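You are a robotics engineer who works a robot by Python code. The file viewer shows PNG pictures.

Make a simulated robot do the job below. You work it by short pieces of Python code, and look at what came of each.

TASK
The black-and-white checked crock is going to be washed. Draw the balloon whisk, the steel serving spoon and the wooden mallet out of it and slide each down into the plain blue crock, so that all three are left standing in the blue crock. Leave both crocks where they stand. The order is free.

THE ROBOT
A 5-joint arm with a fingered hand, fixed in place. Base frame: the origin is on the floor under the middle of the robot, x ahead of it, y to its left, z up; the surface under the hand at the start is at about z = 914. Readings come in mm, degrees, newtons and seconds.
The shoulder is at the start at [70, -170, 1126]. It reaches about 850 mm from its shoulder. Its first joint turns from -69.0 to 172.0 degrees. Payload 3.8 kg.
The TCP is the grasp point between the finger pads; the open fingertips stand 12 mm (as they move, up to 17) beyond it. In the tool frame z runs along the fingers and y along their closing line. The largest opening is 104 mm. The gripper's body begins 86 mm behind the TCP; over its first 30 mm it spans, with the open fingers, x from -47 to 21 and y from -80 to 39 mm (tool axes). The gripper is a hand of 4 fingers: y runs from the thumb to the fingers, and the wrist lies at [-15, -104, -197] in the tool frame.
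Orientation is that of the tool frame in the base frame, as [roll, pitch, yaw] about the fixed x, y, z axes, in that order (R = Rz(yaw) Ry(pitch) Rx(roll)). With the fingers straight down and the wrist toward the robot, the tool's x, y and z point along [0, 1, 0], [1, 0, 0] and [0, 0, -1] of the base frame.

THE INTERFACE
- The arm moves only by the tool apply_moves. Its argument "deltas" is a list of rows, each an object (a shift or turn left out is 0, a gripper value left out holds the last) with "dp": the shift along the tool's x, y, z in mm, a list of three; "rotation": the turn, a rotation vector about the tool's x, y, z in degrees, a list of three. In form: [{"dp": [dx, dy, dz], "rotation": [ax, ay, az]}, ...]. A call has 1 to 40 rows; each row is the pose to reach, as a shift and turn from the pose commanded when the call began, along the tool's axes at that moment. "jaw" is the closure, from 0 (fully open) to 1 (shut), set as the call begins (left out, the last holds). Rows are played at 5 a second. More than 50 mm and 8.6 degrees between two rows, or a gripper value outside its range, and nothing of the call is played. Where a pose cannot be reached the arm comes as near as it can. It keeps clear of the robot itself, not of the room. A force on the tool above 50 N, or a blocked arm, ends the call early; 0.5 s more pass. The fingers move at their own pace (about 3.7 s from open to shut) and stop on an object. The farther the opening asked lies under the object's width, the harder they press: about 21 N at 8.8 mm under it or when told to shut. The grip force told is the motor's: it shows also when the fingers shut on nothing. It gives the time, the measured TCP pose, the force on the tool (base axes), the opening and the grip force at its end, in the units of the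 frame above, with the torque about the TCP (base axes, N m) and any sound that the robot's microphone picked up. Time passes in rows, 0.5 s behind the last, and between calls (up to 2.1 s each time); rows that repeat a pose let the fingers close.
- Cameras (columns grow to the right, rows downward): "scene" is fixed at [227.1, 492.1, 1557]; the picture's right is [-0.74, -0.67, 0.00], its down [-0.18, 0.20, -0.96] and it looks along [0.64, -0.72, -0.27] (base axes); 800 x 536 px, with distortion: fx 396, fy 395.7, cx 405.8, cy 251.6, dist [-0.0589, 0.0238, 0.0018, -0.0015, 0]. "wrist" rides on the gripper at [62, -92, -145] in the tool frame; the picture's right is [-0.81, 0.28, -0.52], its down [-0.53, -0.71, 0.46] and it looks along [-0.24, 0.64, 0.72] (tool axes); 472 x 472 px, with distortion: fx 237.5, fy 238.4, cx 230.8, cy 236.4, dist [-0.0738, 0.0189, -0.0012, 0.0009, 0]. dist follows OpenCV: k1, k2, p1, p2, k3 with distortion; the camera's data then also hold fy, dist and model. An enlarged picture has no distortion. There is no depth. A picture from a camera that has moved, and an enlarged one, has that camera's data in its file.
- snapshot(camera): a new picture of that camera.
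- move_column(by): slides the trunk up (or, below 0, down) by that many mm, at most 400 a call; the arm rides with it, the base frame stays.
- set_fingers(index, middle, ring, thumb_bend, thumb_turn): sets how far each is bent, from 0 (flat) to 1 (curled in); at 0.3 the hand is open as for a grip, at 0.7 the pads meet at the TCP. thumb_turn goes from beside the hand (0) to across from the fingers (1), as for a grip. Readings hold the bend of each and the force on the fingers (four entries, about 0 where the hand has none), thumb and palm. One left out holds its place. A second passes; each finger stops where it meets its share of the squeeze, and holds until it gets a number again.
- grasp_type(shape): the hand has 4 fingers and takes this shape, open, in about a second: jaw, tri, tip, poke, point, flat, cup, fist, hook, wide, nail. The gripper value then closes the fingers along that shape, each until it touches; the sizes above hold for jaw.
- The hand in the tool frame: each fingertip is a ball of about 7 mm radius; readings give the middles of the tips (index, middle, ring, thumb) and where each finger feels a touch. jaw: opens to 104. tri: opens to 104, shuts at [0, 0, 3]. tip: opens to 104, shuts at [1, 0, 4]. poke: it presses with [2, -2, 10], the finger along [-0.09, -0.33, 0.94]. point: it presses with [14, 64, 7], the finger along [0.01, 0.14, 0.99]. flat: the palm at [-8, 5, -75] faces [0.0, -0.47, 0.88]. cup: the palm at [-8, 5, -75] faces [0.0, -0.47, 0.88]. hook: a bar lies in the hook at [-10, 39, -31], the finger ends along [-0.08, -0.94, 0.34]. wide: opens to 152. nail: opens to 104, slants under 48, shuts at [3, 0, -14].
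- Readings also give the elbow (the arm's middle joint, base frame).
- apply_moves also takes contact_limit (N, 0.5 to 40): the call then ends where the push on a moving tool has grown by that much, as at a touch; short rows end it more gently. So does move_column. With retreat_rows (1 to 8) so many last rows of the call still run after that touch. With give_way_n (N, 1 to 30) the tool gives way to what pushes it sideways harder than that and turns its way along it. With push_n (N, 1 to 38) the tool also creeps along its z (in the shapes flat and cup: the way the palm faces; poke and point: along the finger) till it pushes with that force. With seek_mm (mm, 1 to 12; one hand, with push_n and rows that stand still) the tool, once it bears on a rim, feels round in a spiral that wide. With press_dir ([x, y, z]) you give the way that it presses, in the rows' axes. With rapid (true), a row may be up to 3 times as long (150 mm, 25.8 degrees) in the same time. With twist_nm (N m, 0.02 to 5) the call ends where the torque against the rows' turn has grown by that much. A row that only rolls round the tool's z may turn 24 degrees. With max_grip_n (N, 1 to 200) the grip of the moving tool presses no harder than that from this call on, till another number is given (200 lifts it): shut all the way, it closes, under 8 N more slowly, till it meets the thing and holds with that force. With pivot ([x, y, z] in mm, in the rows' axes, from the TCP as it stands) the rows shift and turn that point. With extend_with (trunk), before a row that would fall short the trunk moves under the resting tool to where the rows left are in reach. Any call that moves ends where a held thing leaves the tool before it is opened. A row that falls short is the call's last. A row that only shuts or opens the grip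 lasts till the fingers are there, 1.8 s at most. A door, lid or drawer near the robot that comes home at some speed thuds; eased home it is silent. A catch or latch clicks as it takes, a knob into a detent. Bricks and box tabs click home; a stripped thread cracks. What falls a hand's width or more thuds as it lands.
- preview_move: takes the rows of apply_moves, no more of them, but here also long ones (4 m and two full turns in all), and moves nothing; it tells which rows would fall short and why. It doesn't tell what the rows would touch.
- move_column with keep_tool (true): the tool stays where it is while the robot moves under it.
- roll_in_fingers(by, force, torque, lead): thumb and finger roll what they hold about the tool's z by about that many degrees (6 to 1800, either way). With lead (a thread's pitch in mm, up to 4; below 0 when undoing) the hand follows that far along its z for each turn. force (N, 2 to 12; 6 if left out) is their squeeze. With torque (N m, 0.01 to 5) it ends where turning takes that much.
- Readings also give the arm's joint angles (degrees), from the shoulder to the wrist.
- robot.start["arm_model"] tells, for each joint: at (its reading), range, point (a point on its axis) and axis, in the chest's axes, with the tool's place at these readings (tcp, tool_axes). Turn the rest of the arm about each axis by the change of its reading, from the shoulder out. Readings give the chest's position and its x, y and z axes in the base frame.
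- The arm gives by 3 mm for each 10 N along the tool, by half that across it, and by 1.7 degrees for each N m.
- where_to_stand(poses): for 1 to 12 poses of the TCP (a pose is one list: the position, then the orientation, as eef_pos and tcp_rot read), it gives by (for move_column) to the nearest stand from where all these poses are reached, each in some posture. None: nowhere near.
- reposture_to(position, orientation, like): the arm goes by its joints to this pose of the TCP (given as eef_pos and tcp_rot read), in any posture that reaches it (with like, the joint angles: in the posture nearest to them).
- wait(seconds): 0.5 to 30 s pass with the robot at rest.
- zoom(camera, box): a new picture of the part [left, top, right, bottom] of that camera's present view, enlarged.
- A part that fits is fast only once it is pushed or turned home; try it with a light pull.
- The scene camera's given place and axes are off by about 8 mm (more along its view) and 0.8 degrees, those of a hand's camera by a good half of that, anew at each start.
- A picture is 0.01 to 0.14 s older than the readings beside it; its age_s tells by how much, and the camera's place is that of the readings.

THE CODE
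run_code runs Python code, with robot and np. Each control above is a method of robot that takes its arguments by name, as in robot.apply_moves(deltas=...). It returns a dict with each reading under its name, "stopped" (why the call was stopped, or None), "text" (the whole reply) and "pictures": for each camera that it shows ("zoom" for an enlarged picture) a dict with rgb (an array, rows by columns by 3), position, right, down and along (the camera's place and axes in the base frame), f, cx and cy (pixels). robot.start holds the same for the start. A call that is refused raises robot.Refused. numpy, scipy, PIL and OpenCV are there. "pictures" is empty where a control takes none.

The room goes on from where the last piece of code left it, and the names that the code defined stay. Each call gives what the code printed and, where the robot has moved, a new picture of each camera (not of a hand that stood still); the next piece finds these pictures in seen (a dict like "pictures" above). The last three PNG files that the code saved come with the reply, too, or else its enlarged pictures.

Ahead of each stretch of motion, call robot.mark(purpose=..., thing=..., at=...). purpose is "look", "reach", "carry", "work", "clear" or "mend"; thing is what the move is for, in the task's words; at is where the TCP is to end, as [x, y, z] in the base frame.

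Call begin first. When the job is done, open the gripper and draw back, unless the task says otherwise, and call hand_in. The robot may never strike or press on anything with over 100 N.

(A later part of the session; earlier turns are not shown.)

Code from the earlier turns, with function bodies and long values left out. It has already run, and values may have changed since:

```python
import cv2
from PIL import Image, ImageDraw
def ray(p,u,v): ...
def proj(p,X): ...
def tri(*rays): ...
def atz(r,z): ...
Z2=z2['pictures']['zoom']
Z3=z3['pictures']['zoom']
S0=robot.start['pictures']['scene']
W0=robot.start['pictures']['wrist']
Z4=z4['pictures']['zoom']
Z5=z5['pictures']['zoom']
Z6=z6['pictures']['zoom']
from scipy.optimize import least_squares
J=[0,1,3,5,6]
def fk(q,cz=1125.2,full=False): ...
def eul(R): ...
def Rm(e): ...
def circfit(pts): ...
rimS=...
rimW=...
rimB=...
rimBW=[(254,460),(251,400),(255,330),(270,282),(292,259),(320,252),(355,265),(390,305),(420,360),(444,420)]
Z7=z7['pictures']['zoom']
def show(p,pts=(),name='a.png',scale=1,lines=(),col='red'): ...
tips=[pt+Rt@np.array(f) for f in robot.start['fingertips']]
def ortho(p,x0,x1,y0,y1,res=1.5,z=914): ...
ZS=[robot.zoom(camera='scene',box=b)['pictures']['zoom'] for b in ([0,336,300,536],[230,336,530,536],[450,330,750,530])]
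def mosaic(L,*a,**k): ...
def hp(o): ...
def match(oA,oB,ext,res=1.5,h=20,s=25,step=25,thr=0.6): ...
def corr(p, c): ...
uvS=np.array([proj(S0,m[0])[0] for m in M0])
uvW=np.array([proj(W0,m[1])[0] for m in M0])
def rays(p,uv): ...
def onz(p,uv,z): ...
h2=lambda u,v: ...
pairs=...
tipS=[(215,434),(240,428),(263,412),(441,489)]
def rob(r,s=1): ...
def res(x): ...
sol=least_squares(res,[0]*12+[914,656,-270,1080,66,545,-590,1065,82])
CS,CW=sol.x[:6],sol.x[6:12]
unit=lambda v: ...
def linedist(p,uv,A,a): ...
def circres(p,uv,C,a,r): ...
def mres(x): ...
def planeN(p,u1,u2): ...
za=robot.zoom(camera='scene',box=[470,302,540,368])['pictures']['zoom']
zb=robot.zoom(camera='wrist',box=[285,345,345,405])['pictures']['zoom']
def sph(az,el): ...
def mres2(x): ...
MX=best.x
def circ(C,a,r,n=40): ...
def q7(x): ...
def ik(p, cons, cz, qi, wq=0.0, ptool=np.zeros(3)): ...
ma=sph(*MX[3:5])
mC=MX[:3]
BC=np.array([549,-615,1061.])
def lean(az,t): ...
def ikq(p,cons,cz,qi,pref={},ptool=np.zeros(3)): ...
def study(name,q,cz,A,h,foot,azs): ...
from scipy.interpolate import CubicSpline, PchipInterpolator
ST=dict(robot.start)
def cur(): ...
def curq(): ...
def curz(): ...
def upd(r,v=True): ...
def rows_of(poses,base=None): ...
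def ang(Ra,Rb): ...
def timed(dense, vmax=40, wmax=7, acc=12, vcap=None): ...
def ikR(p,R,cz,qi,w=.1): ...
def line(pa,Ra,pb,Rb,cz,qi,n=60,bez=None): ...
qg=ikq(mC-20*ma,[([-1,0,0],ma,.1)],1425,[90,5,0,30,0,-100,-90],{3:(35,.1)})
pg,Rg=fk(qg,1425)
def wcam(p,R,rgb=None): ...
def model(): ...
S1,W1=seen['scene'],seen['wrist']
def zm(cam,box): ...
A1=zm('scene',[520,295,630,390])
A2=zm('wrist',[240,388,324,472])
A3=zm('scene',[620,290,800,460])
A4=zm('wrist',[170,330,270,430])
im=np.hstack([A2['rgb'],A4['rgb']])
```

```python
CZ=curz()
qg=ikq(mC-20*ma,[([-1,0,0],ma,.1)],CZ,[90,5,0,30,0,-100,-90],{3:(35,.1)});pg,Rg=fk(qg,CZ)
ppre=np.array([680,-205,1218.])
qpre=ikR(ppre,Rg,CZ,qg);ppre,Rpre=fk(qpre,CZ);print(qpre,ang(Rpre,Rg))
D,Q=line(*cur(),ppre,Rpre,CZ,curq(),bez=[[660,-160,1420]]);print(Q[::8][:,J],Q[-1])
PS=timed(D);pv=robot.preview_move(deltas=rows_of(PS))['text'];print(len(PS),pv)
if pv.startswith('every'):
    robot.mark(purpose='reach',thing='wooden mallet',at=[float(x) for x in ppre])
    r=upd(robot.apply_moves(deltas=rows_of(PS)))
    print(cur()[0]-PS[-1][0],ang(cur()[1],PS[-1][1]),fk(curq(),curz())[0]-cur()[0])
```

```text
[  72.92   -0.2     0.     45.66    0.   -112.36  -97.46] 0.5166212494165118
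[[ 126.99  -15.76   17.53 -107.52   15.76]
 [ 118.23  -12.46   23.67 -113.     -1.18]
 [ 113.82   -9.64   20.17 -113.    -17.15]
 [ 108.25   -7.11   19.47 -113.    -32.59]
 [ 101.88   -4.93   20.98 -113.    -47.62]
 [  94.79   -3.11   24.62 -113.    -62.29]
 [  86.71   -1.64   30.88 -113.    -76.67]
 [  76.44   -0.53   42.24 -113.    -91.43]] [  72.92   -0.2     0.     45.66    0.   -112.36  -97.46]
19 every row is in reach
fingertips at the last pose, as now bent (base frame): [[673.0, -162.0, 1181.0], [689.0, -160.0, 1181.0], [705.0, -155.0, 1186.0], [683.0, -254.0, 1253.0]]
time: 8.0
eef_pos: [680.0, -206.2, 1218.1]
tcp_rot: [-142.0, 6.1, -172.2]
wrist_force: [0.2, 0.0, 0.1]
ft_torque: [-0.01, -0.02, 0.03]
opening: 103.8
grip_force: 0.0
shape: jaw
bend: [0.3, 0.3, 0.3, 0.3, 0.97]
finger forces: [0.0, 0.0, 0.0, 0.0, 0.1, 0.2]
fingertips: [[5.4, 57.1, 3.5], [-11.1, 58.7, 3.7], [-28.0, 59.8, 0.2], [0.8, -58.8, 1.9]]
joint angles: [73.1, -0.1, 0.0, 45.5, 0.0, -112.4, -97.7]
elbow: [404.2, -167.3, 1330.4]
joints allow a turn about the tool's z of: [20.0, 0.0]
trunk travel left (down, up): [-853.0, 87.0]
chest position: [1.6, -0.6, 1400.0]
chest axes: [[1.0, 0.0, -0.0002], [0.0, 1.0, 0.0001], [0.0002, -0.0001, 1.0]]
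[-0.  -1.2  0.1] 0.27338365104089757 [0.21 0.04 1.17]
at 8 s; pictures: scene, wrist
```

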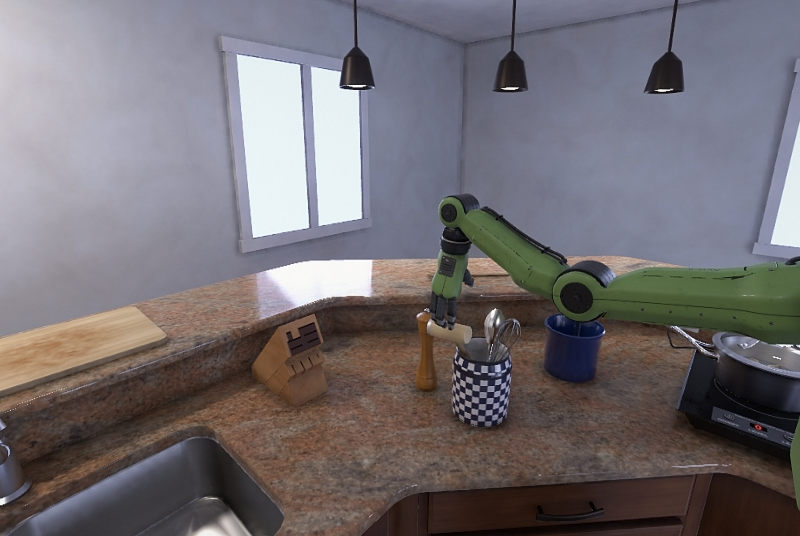

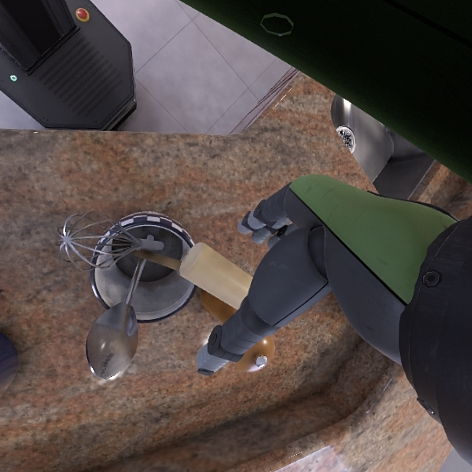

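```python
S2,W2=seen['scene'],seen['wrist']
B1=zm('wrist',[50,180,270,400]);B2=zm('wrist',[100,215,190,305]);B3=zm('wrist',[70,295,160,385]);B4=zm('wrist',[50,195,150,295])
show(B1,[],'a.png',2.5,model());
b=dict(B2);b['rgb']=(255*(B2['rgb']/255.)**.6).astype(np.uint8);show(b,[],'b.png',2);
im=np.hstack([B3['rgb'],B4['rgb']]);Image.fromarray(im).resize((1888,944),Image.LANCZOS).save('c.png')
```

```text
at 8 s; pictures: a.png, b.png, c.png
```

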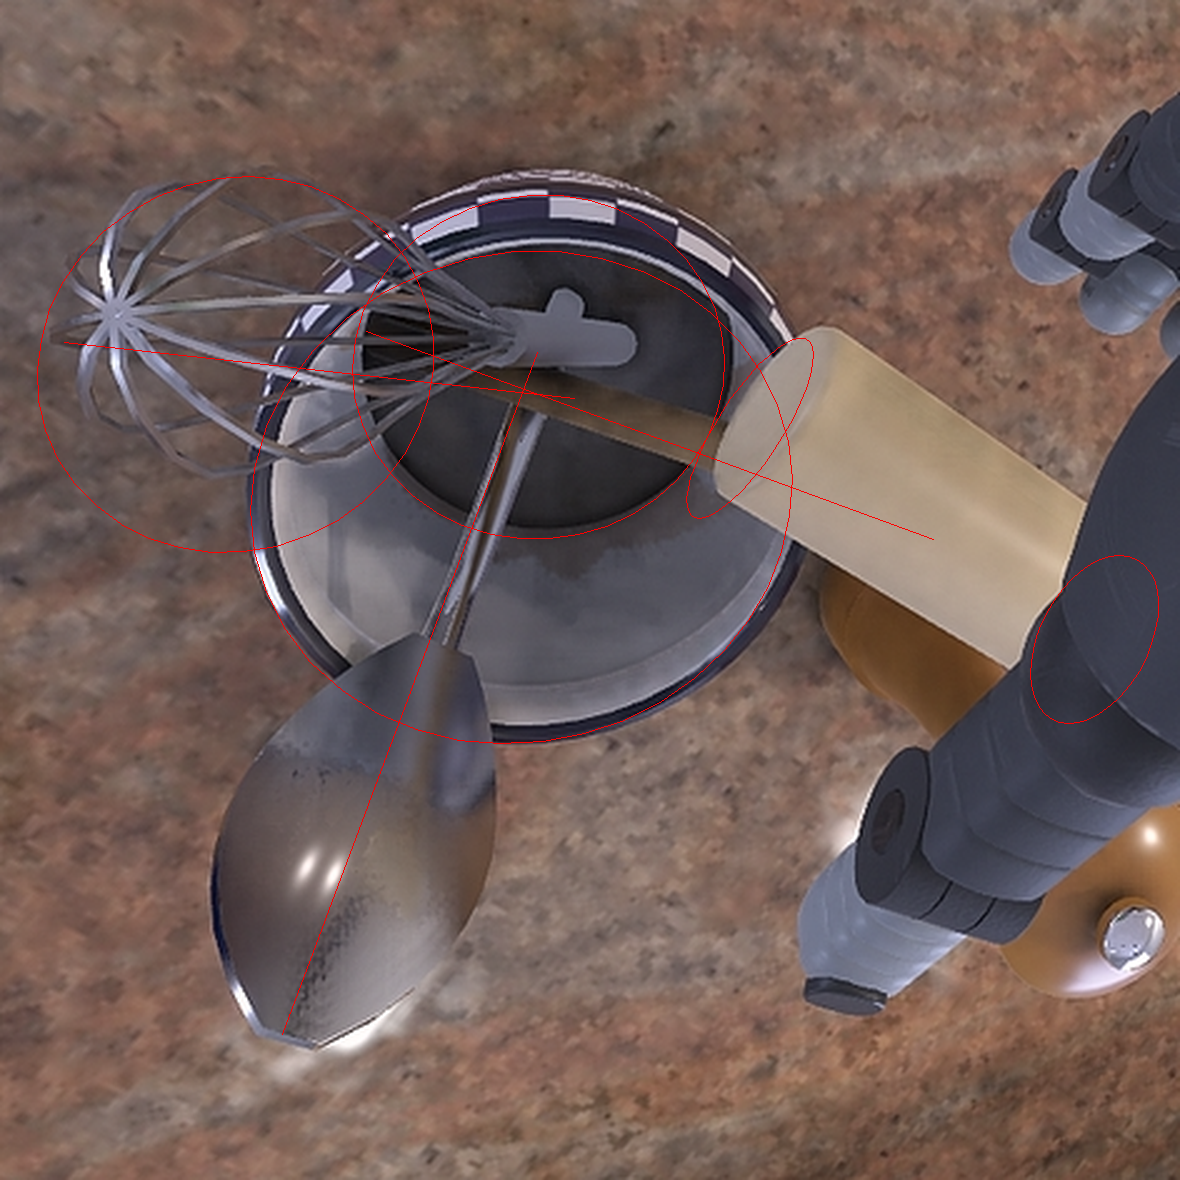

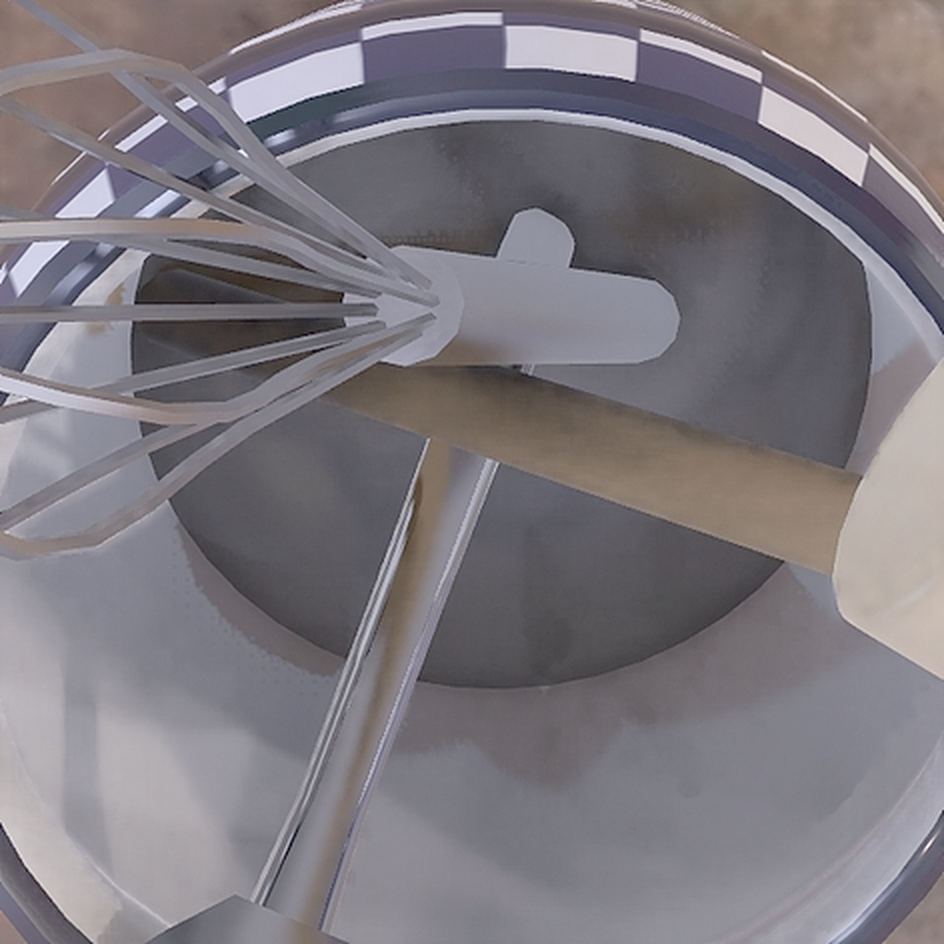

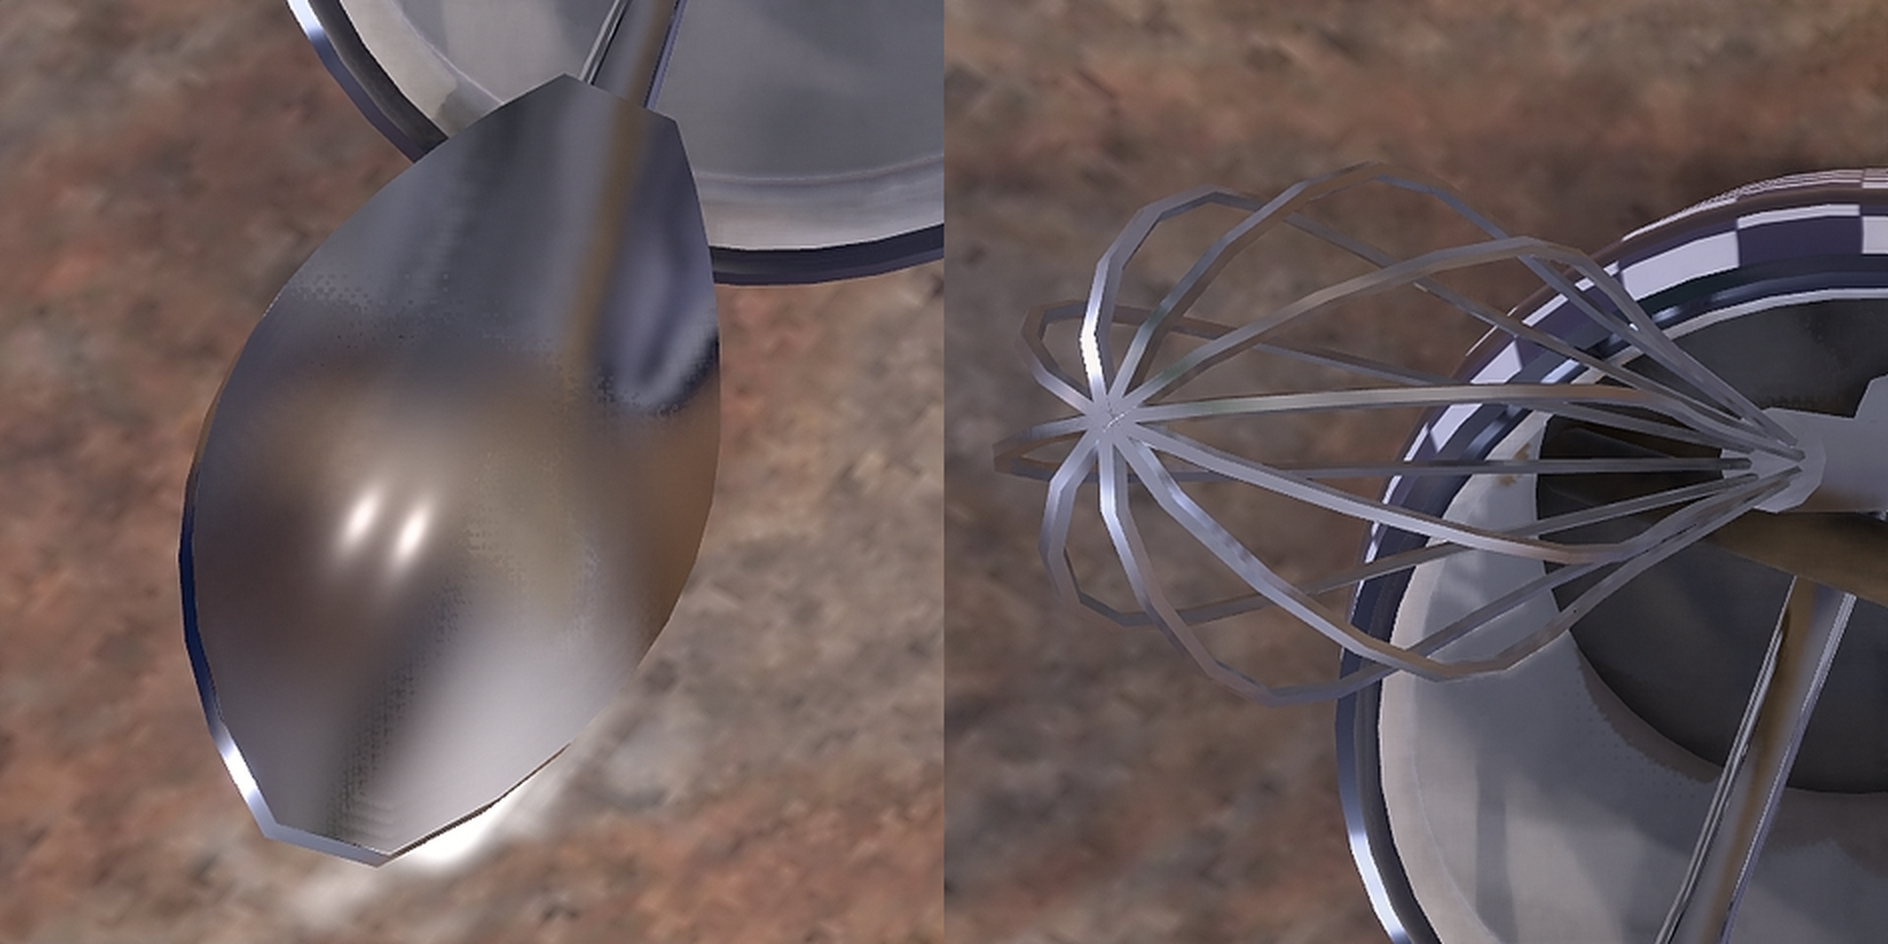

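```python
ZW2=[robot.zoom(camera='wrist',box=b)['pictures']['zoom'] for b in ([0,120,180,300],[140,70,340,270],[0,280,192,472],[130,280,322,472])]
EXT2=(300,1200,-750,450)
oS=mosaic([corr(p,CS) for p in ZS],*EXT2);oW2=mosaic([corr(p,CW) for p in ZW2],*EXT2)
M2=match(oS,oW2,EXT2,s=12,step=20);print(len(M2))
uvS2=np.array([proj(corr(S0,CS),m[0])[0] for m in M2]);uvW2=np.array([proj(corr(W2,CW),m[1])[0] for m in M2])
oW1=ortho(corr(W1,CW),*EXT2);M1=match(cv2.GaussianBlur(oS,(0,0),1.2),oW1,EXT2,s=12,step=25,h=25,thr=.55);print(len(M1))
uvS1=np.array([proj(corr(S0,CS),m[0])[0] for m in M1]);uvW1=np.array([proj(corr(W1,CW),m[1])[0] for m in M1])
def raw(p,base):
    q=dict(p)
    for k in('position','right','down','along'):q[k]=base[k]
    return q
rA1=raw(A1,S0);rA2=raw(A2,W1);rA4=raw(A4,W1);rB1,rB2,rB3,rB4=[raw(b,W2) for b in(B1,B2,B3,B4)]
hs=lambda L,s,du=0:[((u-du+.5)/s-.5,(v+.5)/s-.5) for u,v in L]
feat={'whisktip':[('s',Z4,(662,147)),('w',Z5,(316,417)),('w',rA4,h2(1473-944,686)),('w',rB4,h2(1107-944,418))],
 'sp_tipL':[('s',za,hs([(538,93)],1.7)[0]),('w',zb,h2(835,398)),('w',rB3,h2(385,857))],
 'sp_tipR':[('s',za,hs([(597,103)],1.7)[0]),('w',zb,h2(850,490)),('w',rB3,h2(272,828))],
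 'sp_neckL':[('s',za,hs([(439,566)],1.7)[0]),('w',zb,h2(184,361)),('w',rB3,h2(678,122))],
 'sp_neckR':[('s',za,hs([(520,583)],1.7)[0]),('w',zb,h2(187,473)),('w',rB3,h2(566,73))],
 'whiskroot':[('w',rA4,h2(1277-944,463)),('w',rB2,h2(404,305))]}
rimW2=hs([(248,480),(262,590),(330,678),(540,745),(660,718),(750,648),(803,560),(540,222),(650,236),(740,292),(440,240),(330,315)],2.5)
rimBA1=hs([(336,220),(360,180),(420,157),(500,152),(580,159),(700,186),(780,222),(835,265),(853,305)],1.5)
rimBA2=hs([(550,308),(620,322),(690,385),(740,480),(770,590),(776,780),(750,900),(420,385),(470,332)],2)
def res(x,v=False):
    cs,cw=x[:6],x[6:12];zc=x[12];C={'s':cs,'w':cw}
    r=[cs[:3]/[5,5,8],cs[3:]/.5,cw[:3]/[3,3,4],cw[3:]/.3,[(zc-914)/1]]
    for a,b,W in((uvS,uvW,W0),(uvS1,uvW1,W1),(uvS2,uvW2,W2)):
        r.append(.5*rob((onz(corr(S0,cs),a,zc)-onz(corr(W,cw),b,zc))[:,:2].ravel()/1.0))
    for a,ua,b,ub in pairs[:7]:
        o1,d1=ray(corr(a,cs),*ua);o2,d2=ray(corr(b,cw),*ub);n=np.cross(d1,d2);r.append([(o1-o2)@n/np.linalg.norm(n)/1.0])
    for k,L in feat.items():
        rr=[ray(corr(p,C[c]),*uv) for c,p,uv in L];X,e=tri(*rr)
        if v:print(k,X,e);FT[k]=X
        r+= [np.cross(X-o,d)/.6 for o,d in rr]
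    r.append((proj(corr(Z7,cs),np.array(tips))-tipS).ravel()/6)
    c=x[13:17];b=x[17:21]
    for p,cc,uv,o in((Z4,cs,rimS,c),(Z5,cw,rimW,c),(rB1,cw,rimW2,c),(rA1,cs,rimBA1,b),(Z2,cs,rimB,b),(Z6,cw,rimBW,b),(rA2,cw,rimBA2,b)):
        r.append((np.linalg.norm(onz(corr(p,cc),uv,o[2])[:,:2]-o[:2],axis=1)-o[3])/2)
    return np.concatenate(r)
FT={}
sol=least_squares(res,sol.x);print(sol.x,np.median(abs(sol.fun)));_=res(sol.x,True)
CS,CW=sol.x[:6],sol.x[6:12]
z4c=corr(Z4,CS);z5c=corr(Z5,CW);z3c=corr(Z3,CW);b1c=corr(rB1,CW);b2c=corr(rB2,CW)
def mres3(x):
    C=x[:3];a=sph(x[3],x[4]);r,L=x[5:7];h=sph(x[7],x[8]);rh=x[9];C2=C+np.r_[x[10:12],0]
    return np.concatenate([mres2(x),abs(linedist(b1c,hs([(850,338),(1085,498),(725,497),(1010,667)],2.5),C,a))-r,
      circres(b1c,hs([(815,327),(770,355),(735,405),(714,465)],2.5),C-a*L/2,a,r-.7),
      abs(linedist(z4c,[(257,291),(320,380),(310,302),(381,408)],C2,h))-rh,
      abs(linedist(z5c,[(82,28),(28,125),(94,70),(37,176)],C2,h))-rh,
      abs(linedist(b2c,hs([(530,375),(858,478),(350,411),(830,573)],2),C2,h))-rh])
s=least_squares(mres3,[*MX,34,56,9,0,0]);print(s.cost,s.x);MX2=s.x
mC=s.x[:3];ma=sph(*s.x[3:5]);ha=sph(*s.x[7:9]);print(ma,ha,ma@ha)
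for z in(920,925,930):print(z,circfit(onz(b2c,hs([(132,330),(150,460),(230,590),(420,682),(550,686),(700,635),(860,430),(872,320)],2),z)),onz(b2c,hs([(140,310),(538,235),(650,320)],2),z+3))
```

```text
147
203
[  -2.77   -4.19  -17.89    0.47    0.47    0.04   -4.98    0.87   -3.96    0.04    0.24   -0.49  913.57  651.68 -271.14 1087.2    66.85  544.84
 -617.88 1061.24   84.79] 0.11755236406522854
whisktip [ 569.42 -262.67 1193.75] [0.9, 0.6, 0.5, 0.2]
sp_tipL [ 671.63 -359.22 1160.7 ] [0.2, 0.2, 0.0]
sp_tipR [ 660.8  -361.19 1161.12] [0.3, 0.2, 0.3]
sp_neckL [ 663.94 -317.2  1081.45] [0.2, 0.4, 0.5]
sp_neckR [ 648.77 -319.14 1082.44] [0.6, 0.3, 0.4]
whiskroot [ 620.54 -257.31 1045.86] [0.1, 0.1]
3.516504693381437 [ 713.57 -215.18 1137.92    5.57   -3.68   21.03  101.04   36.64   56.32    6.61   -1.07   -1.21]
[ 0.99  0.1  -0.06] [0.44 0.33 0.83] 0.42063300127603725
920 (array([ 651.16, -271.25,   65.19]), np.float64(0.5735766167307474)) [[ 596.81 -304.62  923.  ]
 [ 639.15 -251.87  923.  ]
 [ 664.85 -251.46  923.  ]]
925 (array([ 650.55, -270.53,   64.49]), np.float64(0.5674052199782409)) [[ 596.79 -303.53  928.  ]
 [ 638.67 -251.35  928.  ]
 [ 664.09 -250.95  928.  ]]
930 (array([ 649.95, -269.81,   63.79]), np.float64(0.5612338239070311)) [[ 596.77 -302.45  933.  ]
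 [ 638.2  -250.84  933.  ]
 [ 663.34 -250.44  933.  ]]
at 8 s; pictures: 037_zoom.png, 038_zoom.png, 039_zoom.png
```

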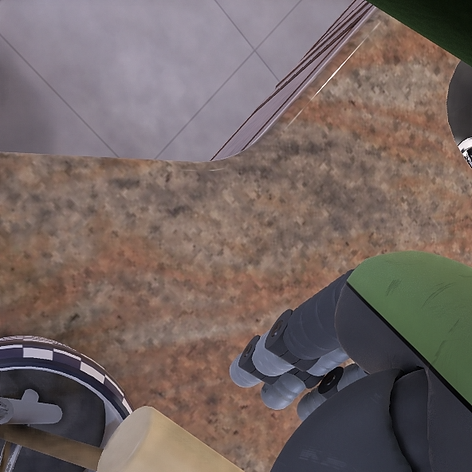

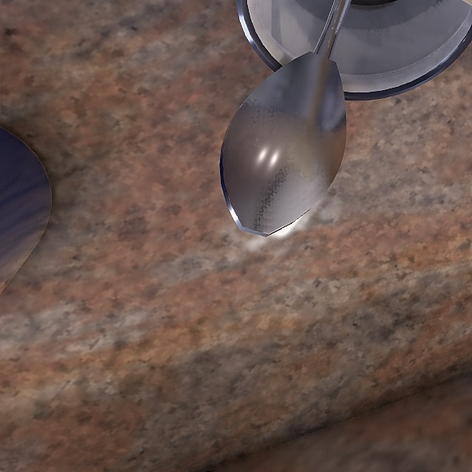

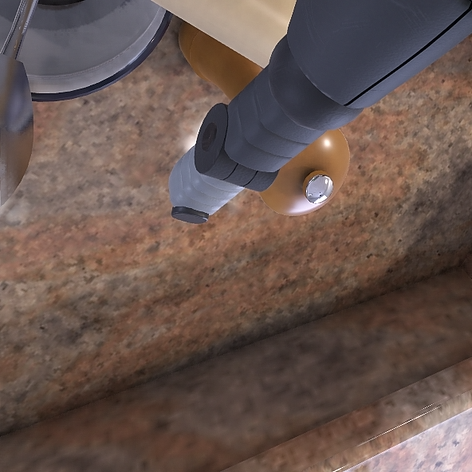

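```python
CC=np.array([651.3,-271.1,1087.]);BC=np.array([545,-617.5,1061.])
CZ=curz()
gp=mC-18*ma
qg=ikq(gp,[([-1,0,0],ma,.1)],CZ,curq(),{3:(33,.15)},ptool=np.array([0,0,4.]));pg,Rg=fk(qg,CZ);print(qg,pg,Rg.T@ma)
D,Q=line(*cur(),pg,Rg,CZ,curq(),bez=[[690,-190,1175]])
PS=timed(D,vmax=18,wmax=4,acc=6);pv=robot.preview_move(deltas=rows_of(PS))['text'];print(len(PS),pv)
if pv.startswith('every'):
    robot.mark(purpose='reach',thing='wooden mallet',at=[float(x) for x in pg])
    r=upd(robot.apply_moves(deltas=rows_of(PS),jaw=0.33))
    p,R=cur();print(p-PS[-1][0],ang(R,PS[-1][1]),R.T@(gp-p),R.T@ma)
```

```text
[ 71.93   0.61   0.    31.98   0.   -98.36 -97.84] [ 695.06 -214.52 1142.22] [-0.99  0.07  0.14]
8 every row is in reach
fingertips at the last pose, as now bent (base frame): [[688.0, -170.0, 1105.0], [704.0, -168.0, 1105.0], [721.0, -163.0, 1110.0], [698.0, -262.0, 1177.0]]
time: 9.8
eef_pos: [696.2, -213.3, 1144.0]
tcp_rot: [-142.0, 5.4, -172.6]
wrist_force: [0.2, -0.3, 0.5]
ft_torque: [0.02, 0.0, 0.02]
opening: 67.5
grip_force: 0.2
shape: jaw
bend: [0.43, 0.43, 0.43, 0.45, 0.99]
finger forces: [0.1, 0.1, 0.0, 0.0, 0.0, 0.1]
fingertips: [[5.9, 41.7, 3.9], [-11.0, 41.9, 3.4], [-27.9, 43.4, 0.3], [-0.2, -42.1, 3.4]]
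joint angles: [72.5, 0.6, 0.0, 30.9, 0.0, -97.9, -97.9]
elbow: [400.9, -174.0, 1328.0]
joints allow a turn about the tool's z of: [0.0, 0.0]
trunk travel left (down, up): [-853.0, 87.0]
chest position: [1.5, -0.6, 1400.0]
chest axes: [[1.0, 0.0, -0.0001], [0.0, 1.0, 0.0002], [0.0001, -0.0002, 1.0]]
[1.14 1.22 1.78] 0.12825392739369132 [1.43 0.18 5.96] [-0.99  0.07  0.14]
at 10 s; pictures: scene, wrist
```

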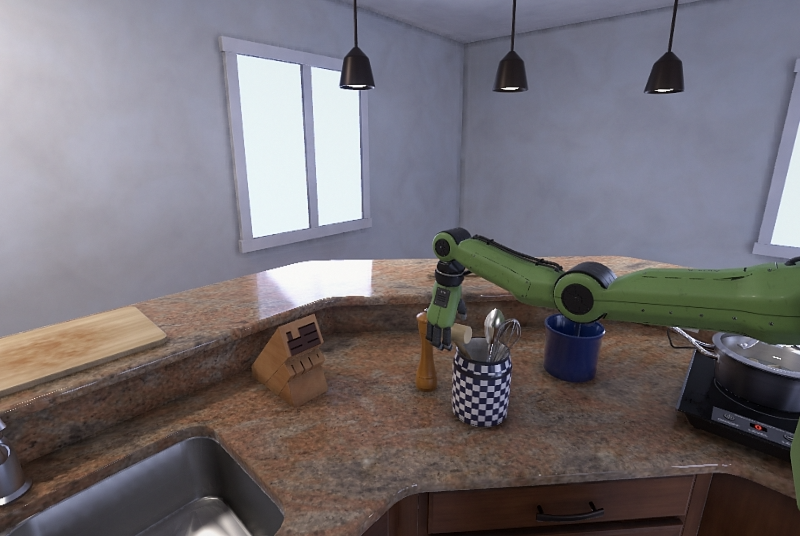

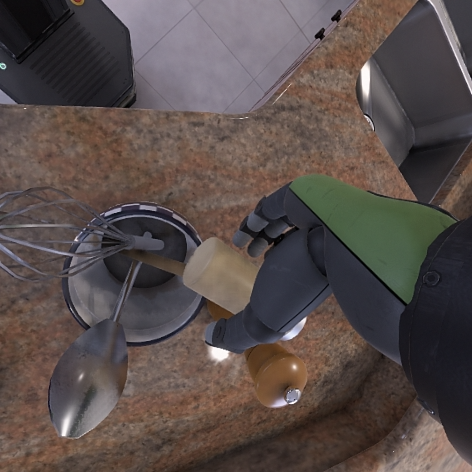

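```python
p,R=cur()
robot.mark(purpose='reach',thing='wooden mallet',at=[float(x) for x in p+R[:,2]*7.5])
r=upd(robot.apply_moves(deltas=[dict(dp=[0,0,6])]+[dict(dp=[0,0,7.5])]*6,jaw=1.0))
p,R=cur();print(R.T@(gp-p))
C1=zm('wrist',[90,180,310,400]);C2=zm('scene',[400,280,540,400])
mm=[[mC,mC-260*ha],circ(mC-50*ma,ma,21),circ(mC+50*ma,ma,21)]
show(C1,[p+R@f for f in ST['fingertips']],'a.png',2,mm);show(C2,[],'b.png',1,mm)
```

```text
time: 11.7
eef_pos: [697.4, -217.4, 1136.7]
tcp_rot: [-141.9, 5.3, -172.7]
wrist_force: [-0.2, -0.6, 0.8]
mean force: [0.11, 0.29, 0.03]
ft_torque: [-0.05, 0.06, 0.07]
opening: 35.0
grip_force: 21.2
shape: jaw
bend: [0.57, 0.56, 0.56, 0.56, 1.0]
finger forces: [9.7, 5.4, 2.3, 0.1, 16.9, 0.0]
fingertips: [[6.8, 24.3, 4.0], [-11.3, 25.0, 4.1], [-27.5, 26.7, 0.8], [1.1, -26.3, 2.9]]
touch: [[6.1, 19.5, 2.4], [-11.1, 19.8, 4.1], [-26.9, 21.4, 0.9], [1.4, -20.9, 2.3]]
joint angles: [72.5, 1.0, 0.0, 29.6, 0.0, -96.6, -98.3]
elbow: [400.6, -175.0, 1326.7]
joints allow a turn about the tool's z of: [0.0, 0.0]
trunk travel left (down, up): [-853.0, 87.0]
chest position: [1.8, -0.7, 1400.0]
chest axes: [[1.0, 0.0, -0.0003], [0.0, 1.0, 0.0002], [0.0003, -0.0002, 1.0]]
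[ 1.41 -1.01 -2.41]
at 12 s; pictures: scene, wrist, a.png, b.png
```

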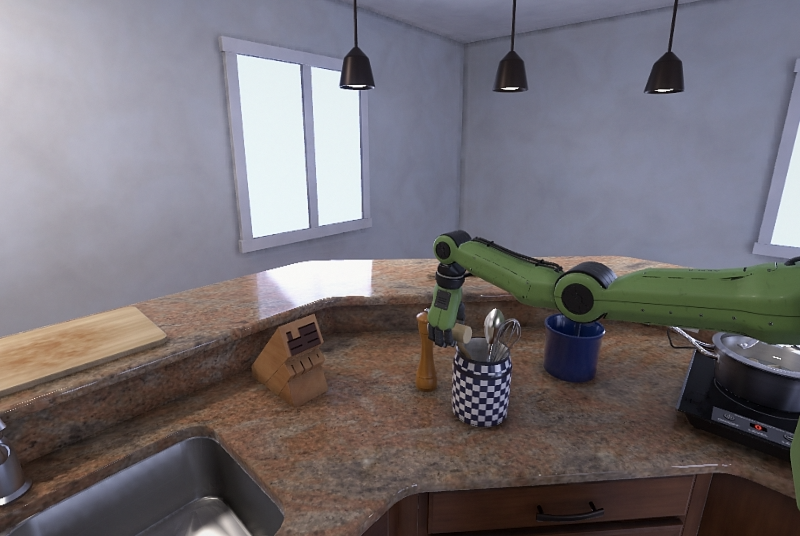

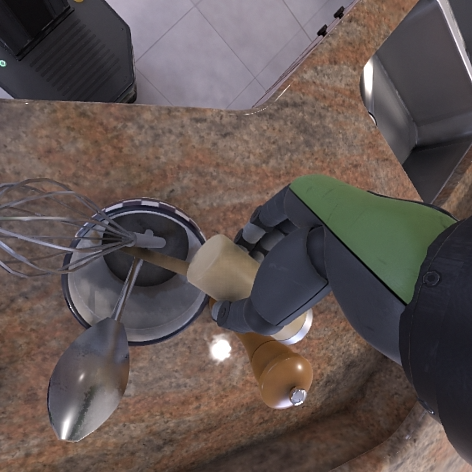

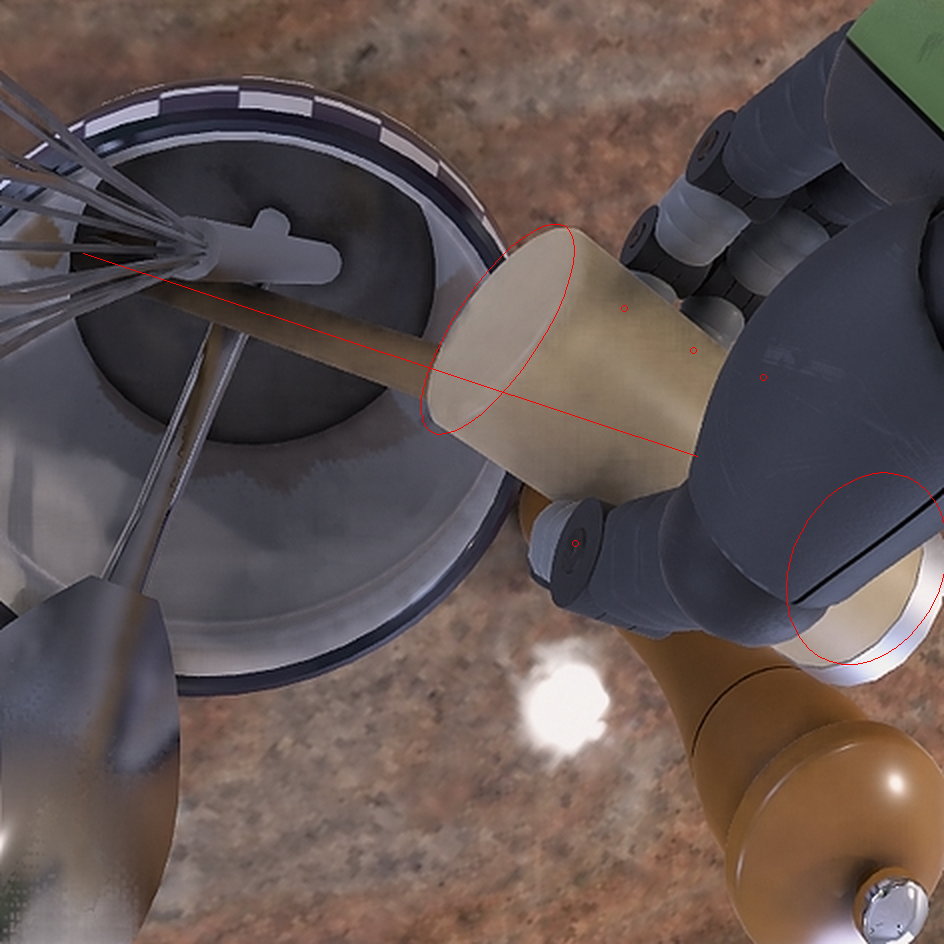

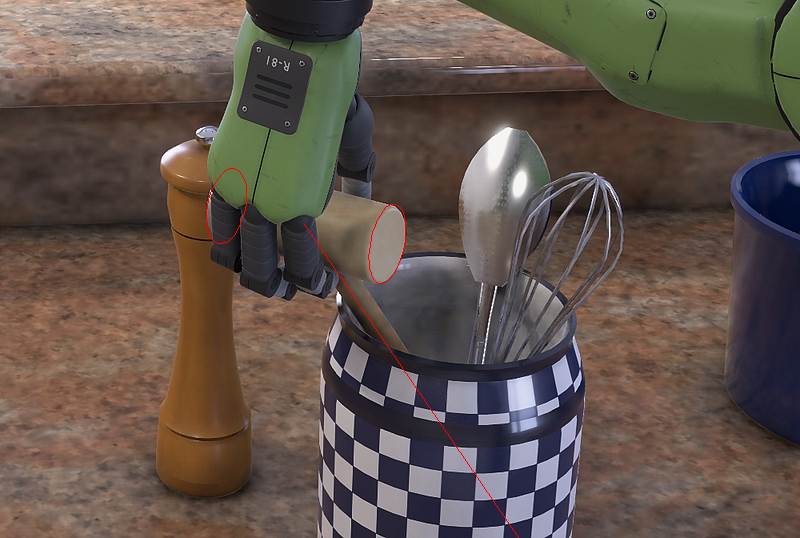

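```python
wt=FT['whisktip'];wr=FT['whiskroot'];wa=unit(wt-wr);wf=wt-wa*(wt[2]-923)/wa[2]
sn=(FT['sp_neckL']+FT['sp_neckR'])/2;stp=(FT['sp_tipL']+FT['sp_tipR'])/2;sf=np.array([639,-251.5,923])
def whisk_balls(tip,a):
    prof=[(8,10),(18,19),(28,26),(40,30),(52,29),(70,24),(90,19),(110,14),(130,9),(156,10),(175,10),(195,10),(215,10),(235,10),(255,10),(275,10)]
    return [(tip-a*s,r) for s,r in prof]
def spoon_balls(tip,neck,foot):
    return [(foot+(neck-foot)*s,6) for s in np.linspace(0,1,15)]+[(neck+(tip-neck)*s,r) for s,r in((.15,18),(.35,27),(.55,30),(.75,24))]
def segd(X,A,B):
    t=np.clip((X-A)@(B-A)/((B-A)@(B-A)),0,1);return np.linalg.norm(A+t*(B-A)-X)
def clear(balls,A,B,r): return min(segd(c,A,B)-rb-r for c,rb in balls)
def upath(keys,ft,ht,cz,qi,n=80,w=.3):
    F=np.array([k[0] for k in keys],float);H=np.array([unit(k[1]) for k in keys])
    s=np.r_[0,np.cumsum(np.linalg.norm(np.diff(F,axis=0),axis=1)+60*np.linalg.norm(np.diff(H,axis=0),axis=1))]
    fF=PchipInterpolator(s,F);fH=PchipInterpolator(s,H);q=qi;D=[];Q=[]
    for x in np.linspace(0,s[-1],n):
        q,e,an=ik(fF(x),[(ht,fH(x),w)],cz,q,wq=.03,ptool=ft);D.append(fk(q,cz));Q.append(q)
    return D,np.array(Q)
p,R=cur();CZ=curz()
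mf=np.array([597.5,-303,923]);ha=unit(mC-mf)
ft=R.T@(mf-p);ht=R.T@ha;ct=R.T@(mC-p);at_=R.T@ma
keys=[(mf,ha),([620,-289,962],lean(37,28)),([642,-279,1005],lean(38,20)),([662,-272,1090],lean(35,9)),([655,-280,1185],lean(20,4))]
D,Q=upath(keys,ft,ht,CZ,curq())
for (pp,RR),q in list(zip(D,Q))[::5]+[(D[-1],Q[-1])]:
    F=pp+RR@ft;C=pp+RR@ct;H=RR@ht;X=F+H*(1087-F[2])/H[2]
    print(q[J].round(),pp.round(),F.round(),'tilt %.0f'%np.degrees(np.arccos(H[2])),'wh %.0f sp %.0f rim r %.0f'%(clear(whisk_balls(wt,wa),F,C,7),clear(spoon_balls(stp,sn,sf),F,C,7),np.linalg.norm((X-CC)[:2])))
PS=timed(D,vmax=28,wmax=5,acc=5,vcap=np.interp(np.arange(80),[0,25,50],[12,16,28]));print(len(PS),robot.preview_move(deltas=rows_of(PS))['text'])
```

```text
[ 73.   1.  29. -96. -98.] [ 697. -217. 1137.] [ 597. -303.  923.] tilt 34 wh -1 sp -0 rim r 49
[ 72.   1.  34. -99. -96.] [ 700. -216. 1155.] [ 606. -297.  937.] tilt 32 wh -0 sp -0 rim r 43
[  71.    1.   41. -101.  -94.] [ 701. -216. 1174.] [ 614. -292.  952.] tilt 30 wh 1 sp 0 rim r 36
[  70.    1.   46. -103.  -91.] [ 702. -216. 1193.] [ 622. -288.  966.] tilt 27 wh 3 sp -0 rim r 30
[  69.    1.   52. -105.  -89.] [ 700. -218. 1212.] [ 630. -284.  980.] tilt 25 wh 4 sp -2 rim r 24
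[  68.    1.   58. -107.  -86.] [ 698. -220. 1231.] [ 638. -281.  995.] tilt 22 wh 6 sp -4 rim r 20
[  68.    2.   62. -108.  -83.] [ 696. -224. 1250.] [ 644. -278. 1011.] tilt 19 wh 8 sp -2 rim r 16
[  69.    2.   65. -109.  -81.] [ 693. -228. 1269.] [ 649. -276. 1027.] tilt 17 wh 13 sp 5 rim r 14
[  69.    3.   67. -110.  -78.] [ 691. -232. 1288.] [ 655. -274. 1044.] tilt 14 wh 19 sp 13 rim r 13
[  70.    3.   69. -111.  -75.] [ 688. -236. 1307.] [ 659. -273. 1061.] tilt 12 wh 27 sp 21 rim r 12
[  72.    4.   71. -112.  -73.] [ 685. -240. 1326.] [ 661. -272. 1078.] tilt 10 wh 36 sp 29 rim r 11
[  74.    4.   70. -113.  -71.] [ 683. -245. 1344.] [ 662. -272. 1096.] tilt 9 wh 37 sp 28 rim r 10
[  77.    5.   66. -113.  -69.] [ 684. -251. 1363.] [ 662. -273. 1114.] tilt 8 wh 39 sp 27 rim r 8
[  81.    6.   63. -113.  -68.] [ 685. -257. 1381.] [ 661. -274. 1132.] tilt 8 wh 40 sp 29 rim r 6
[  84.    6.   59. -113.  -67.] [ 685. -263. 1400.] [ 660. -275. 1151.] tilt 8 wh 39 sp 34 rim r 5
[  88.    7.   55. -113.  -66.] [ 683. -269. 1419.] [ 658. -278. 1170.] tilt 8 wh 41 sp 41 rim r 9
[  90.    7.   52. -113.  -66.] [ 681. -273. 1434.] [ 655. -280. 1185.] tilt 9 wh 43 sp 49 rim r 14
21 every row is in reach
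fingertips at the last pose, as now bent (base frame): [[691.0, -260.0, 1420.0], [704.0, -268.0, 1427.0], [717.0, -274.0, 1438.0], [661.0, -295.0, 1441.0]]
at 12 s; pictures: scene, wrist
```

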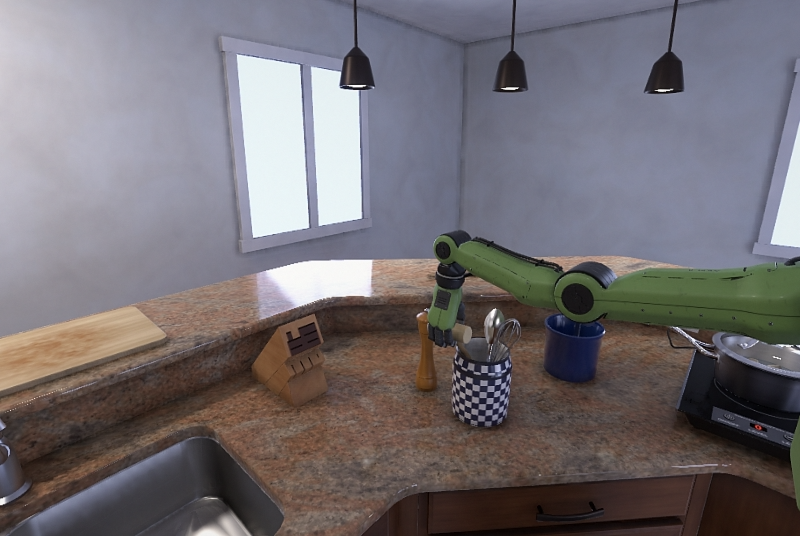

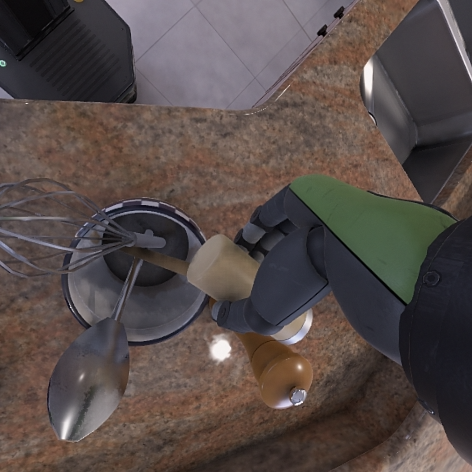

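```python
keys=[(mf,ha),([618,-288,962],lean(37,28)),([637,-276,1005],lean(38,20)),([658,-270,1090],lean(30,10)),([650,-282,1185],lean(10,8))]
D,Q=upath(keys,ft,ht,CZ,curq())
print([(round(clear(whisk_balls(wt,wa),pp+RR@ft,pp+RR@ct,7)),round(clear(spoon_balls(stp,sn,sf),pp+RR@ft,pp+RR@ct,7))) for pp,RR in D[:45:4]])
PS=timed(D,vmax=28,wmax=5,acc=5,vcap=np.interp(np.arange(80),[0,25,50],[11,15,28]))
def go(PS,purpose,thing,**k):
    pv=robot.preview_move(deltas=rows_of(PS))['text']
    if not pv.startswith('every'): print('NOT RUN',pv);return
    robot.mark(purpose=purpose,thing=thing,at=[round(float(x),1) for x in PS[-1][0]])
    r=upd(robot.apply_moves(deltas=rows_of(PS),**k));p,R=cur();print('rows',len(PS),'miss',p-PS[-1][0],round(ang(R,PS[-1][1]),2));return r
go(PS,'carry','wooden mallet')
def mmodel():
    p,R=cur();C=p+R@ct;a=R@at_
    return [[C,p+R@ft],circ(C-50*a,a,21),circ(C+50*a,a,21)]
C1=zm('wrist',[20,140,300,420]);C2=zm('scene',[380,180,620,420])
show(C1,[],'a.png',2,mmodel());show(C2,[],'b.png',1.6,mmodel())
```

```text
[(-1, 0), (-1, 0), (-1, 1), (0, 2), (1, 2), (1, 2), (1, 1), (2, 1), (5, 4), (8, 9), (15, 15), (21, 21)]
time: 16.8
eef_pos: [681.1, -274.0, 1434.0]
tcp_rot: [-154.6, 26.5, 148.2]
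wrist_force: [-0.2, -0.3, -1.4]
ft_torque: [0.01, -0.01, 0.0]
opening: 32.5
grip_force: 20.9
shape: jaw
bend: [0.58, 0.57, 0.57, 0.55, 1.0]
finger forces: [10.5, 6.7, 2.9, 0.0, 20.3, 0.0]
fingertips: [[5.9, 23.0, 4.3], [-11.1, 23.9, 3.6], [-27.3, 25.1, -0.2], [1.1, -26.3, 2.9]]
touch: [[6.3, 18.4, 2.1], [-11.5, 19.3, 4.4], [-27.1, 20.0, 0.6], [-0.1, -20.7, 1.7]]
joint angles: [90.8, 7.2, 0.0, 51.5, 0.0, -113.5, -68.3]
elbow: [404.4, -208.7, 1435.7]
joints allow a turn about the tool's z of: [0.0, 0.0]
trunk travel left (down, up): [-853.0, 87.0]
chest position: [1.8, -0.7, 1400.0]
chest axes: [[1.0, 0.0, -0.0003], [0.0, 1.0, 0.0003], [0.0003, -0.0003, 1.0]]
rows 22 miss [-0.91 -2.62  0.32] 0.37
at 17 s; pictures: scene, wrist, a.png, b.png
```

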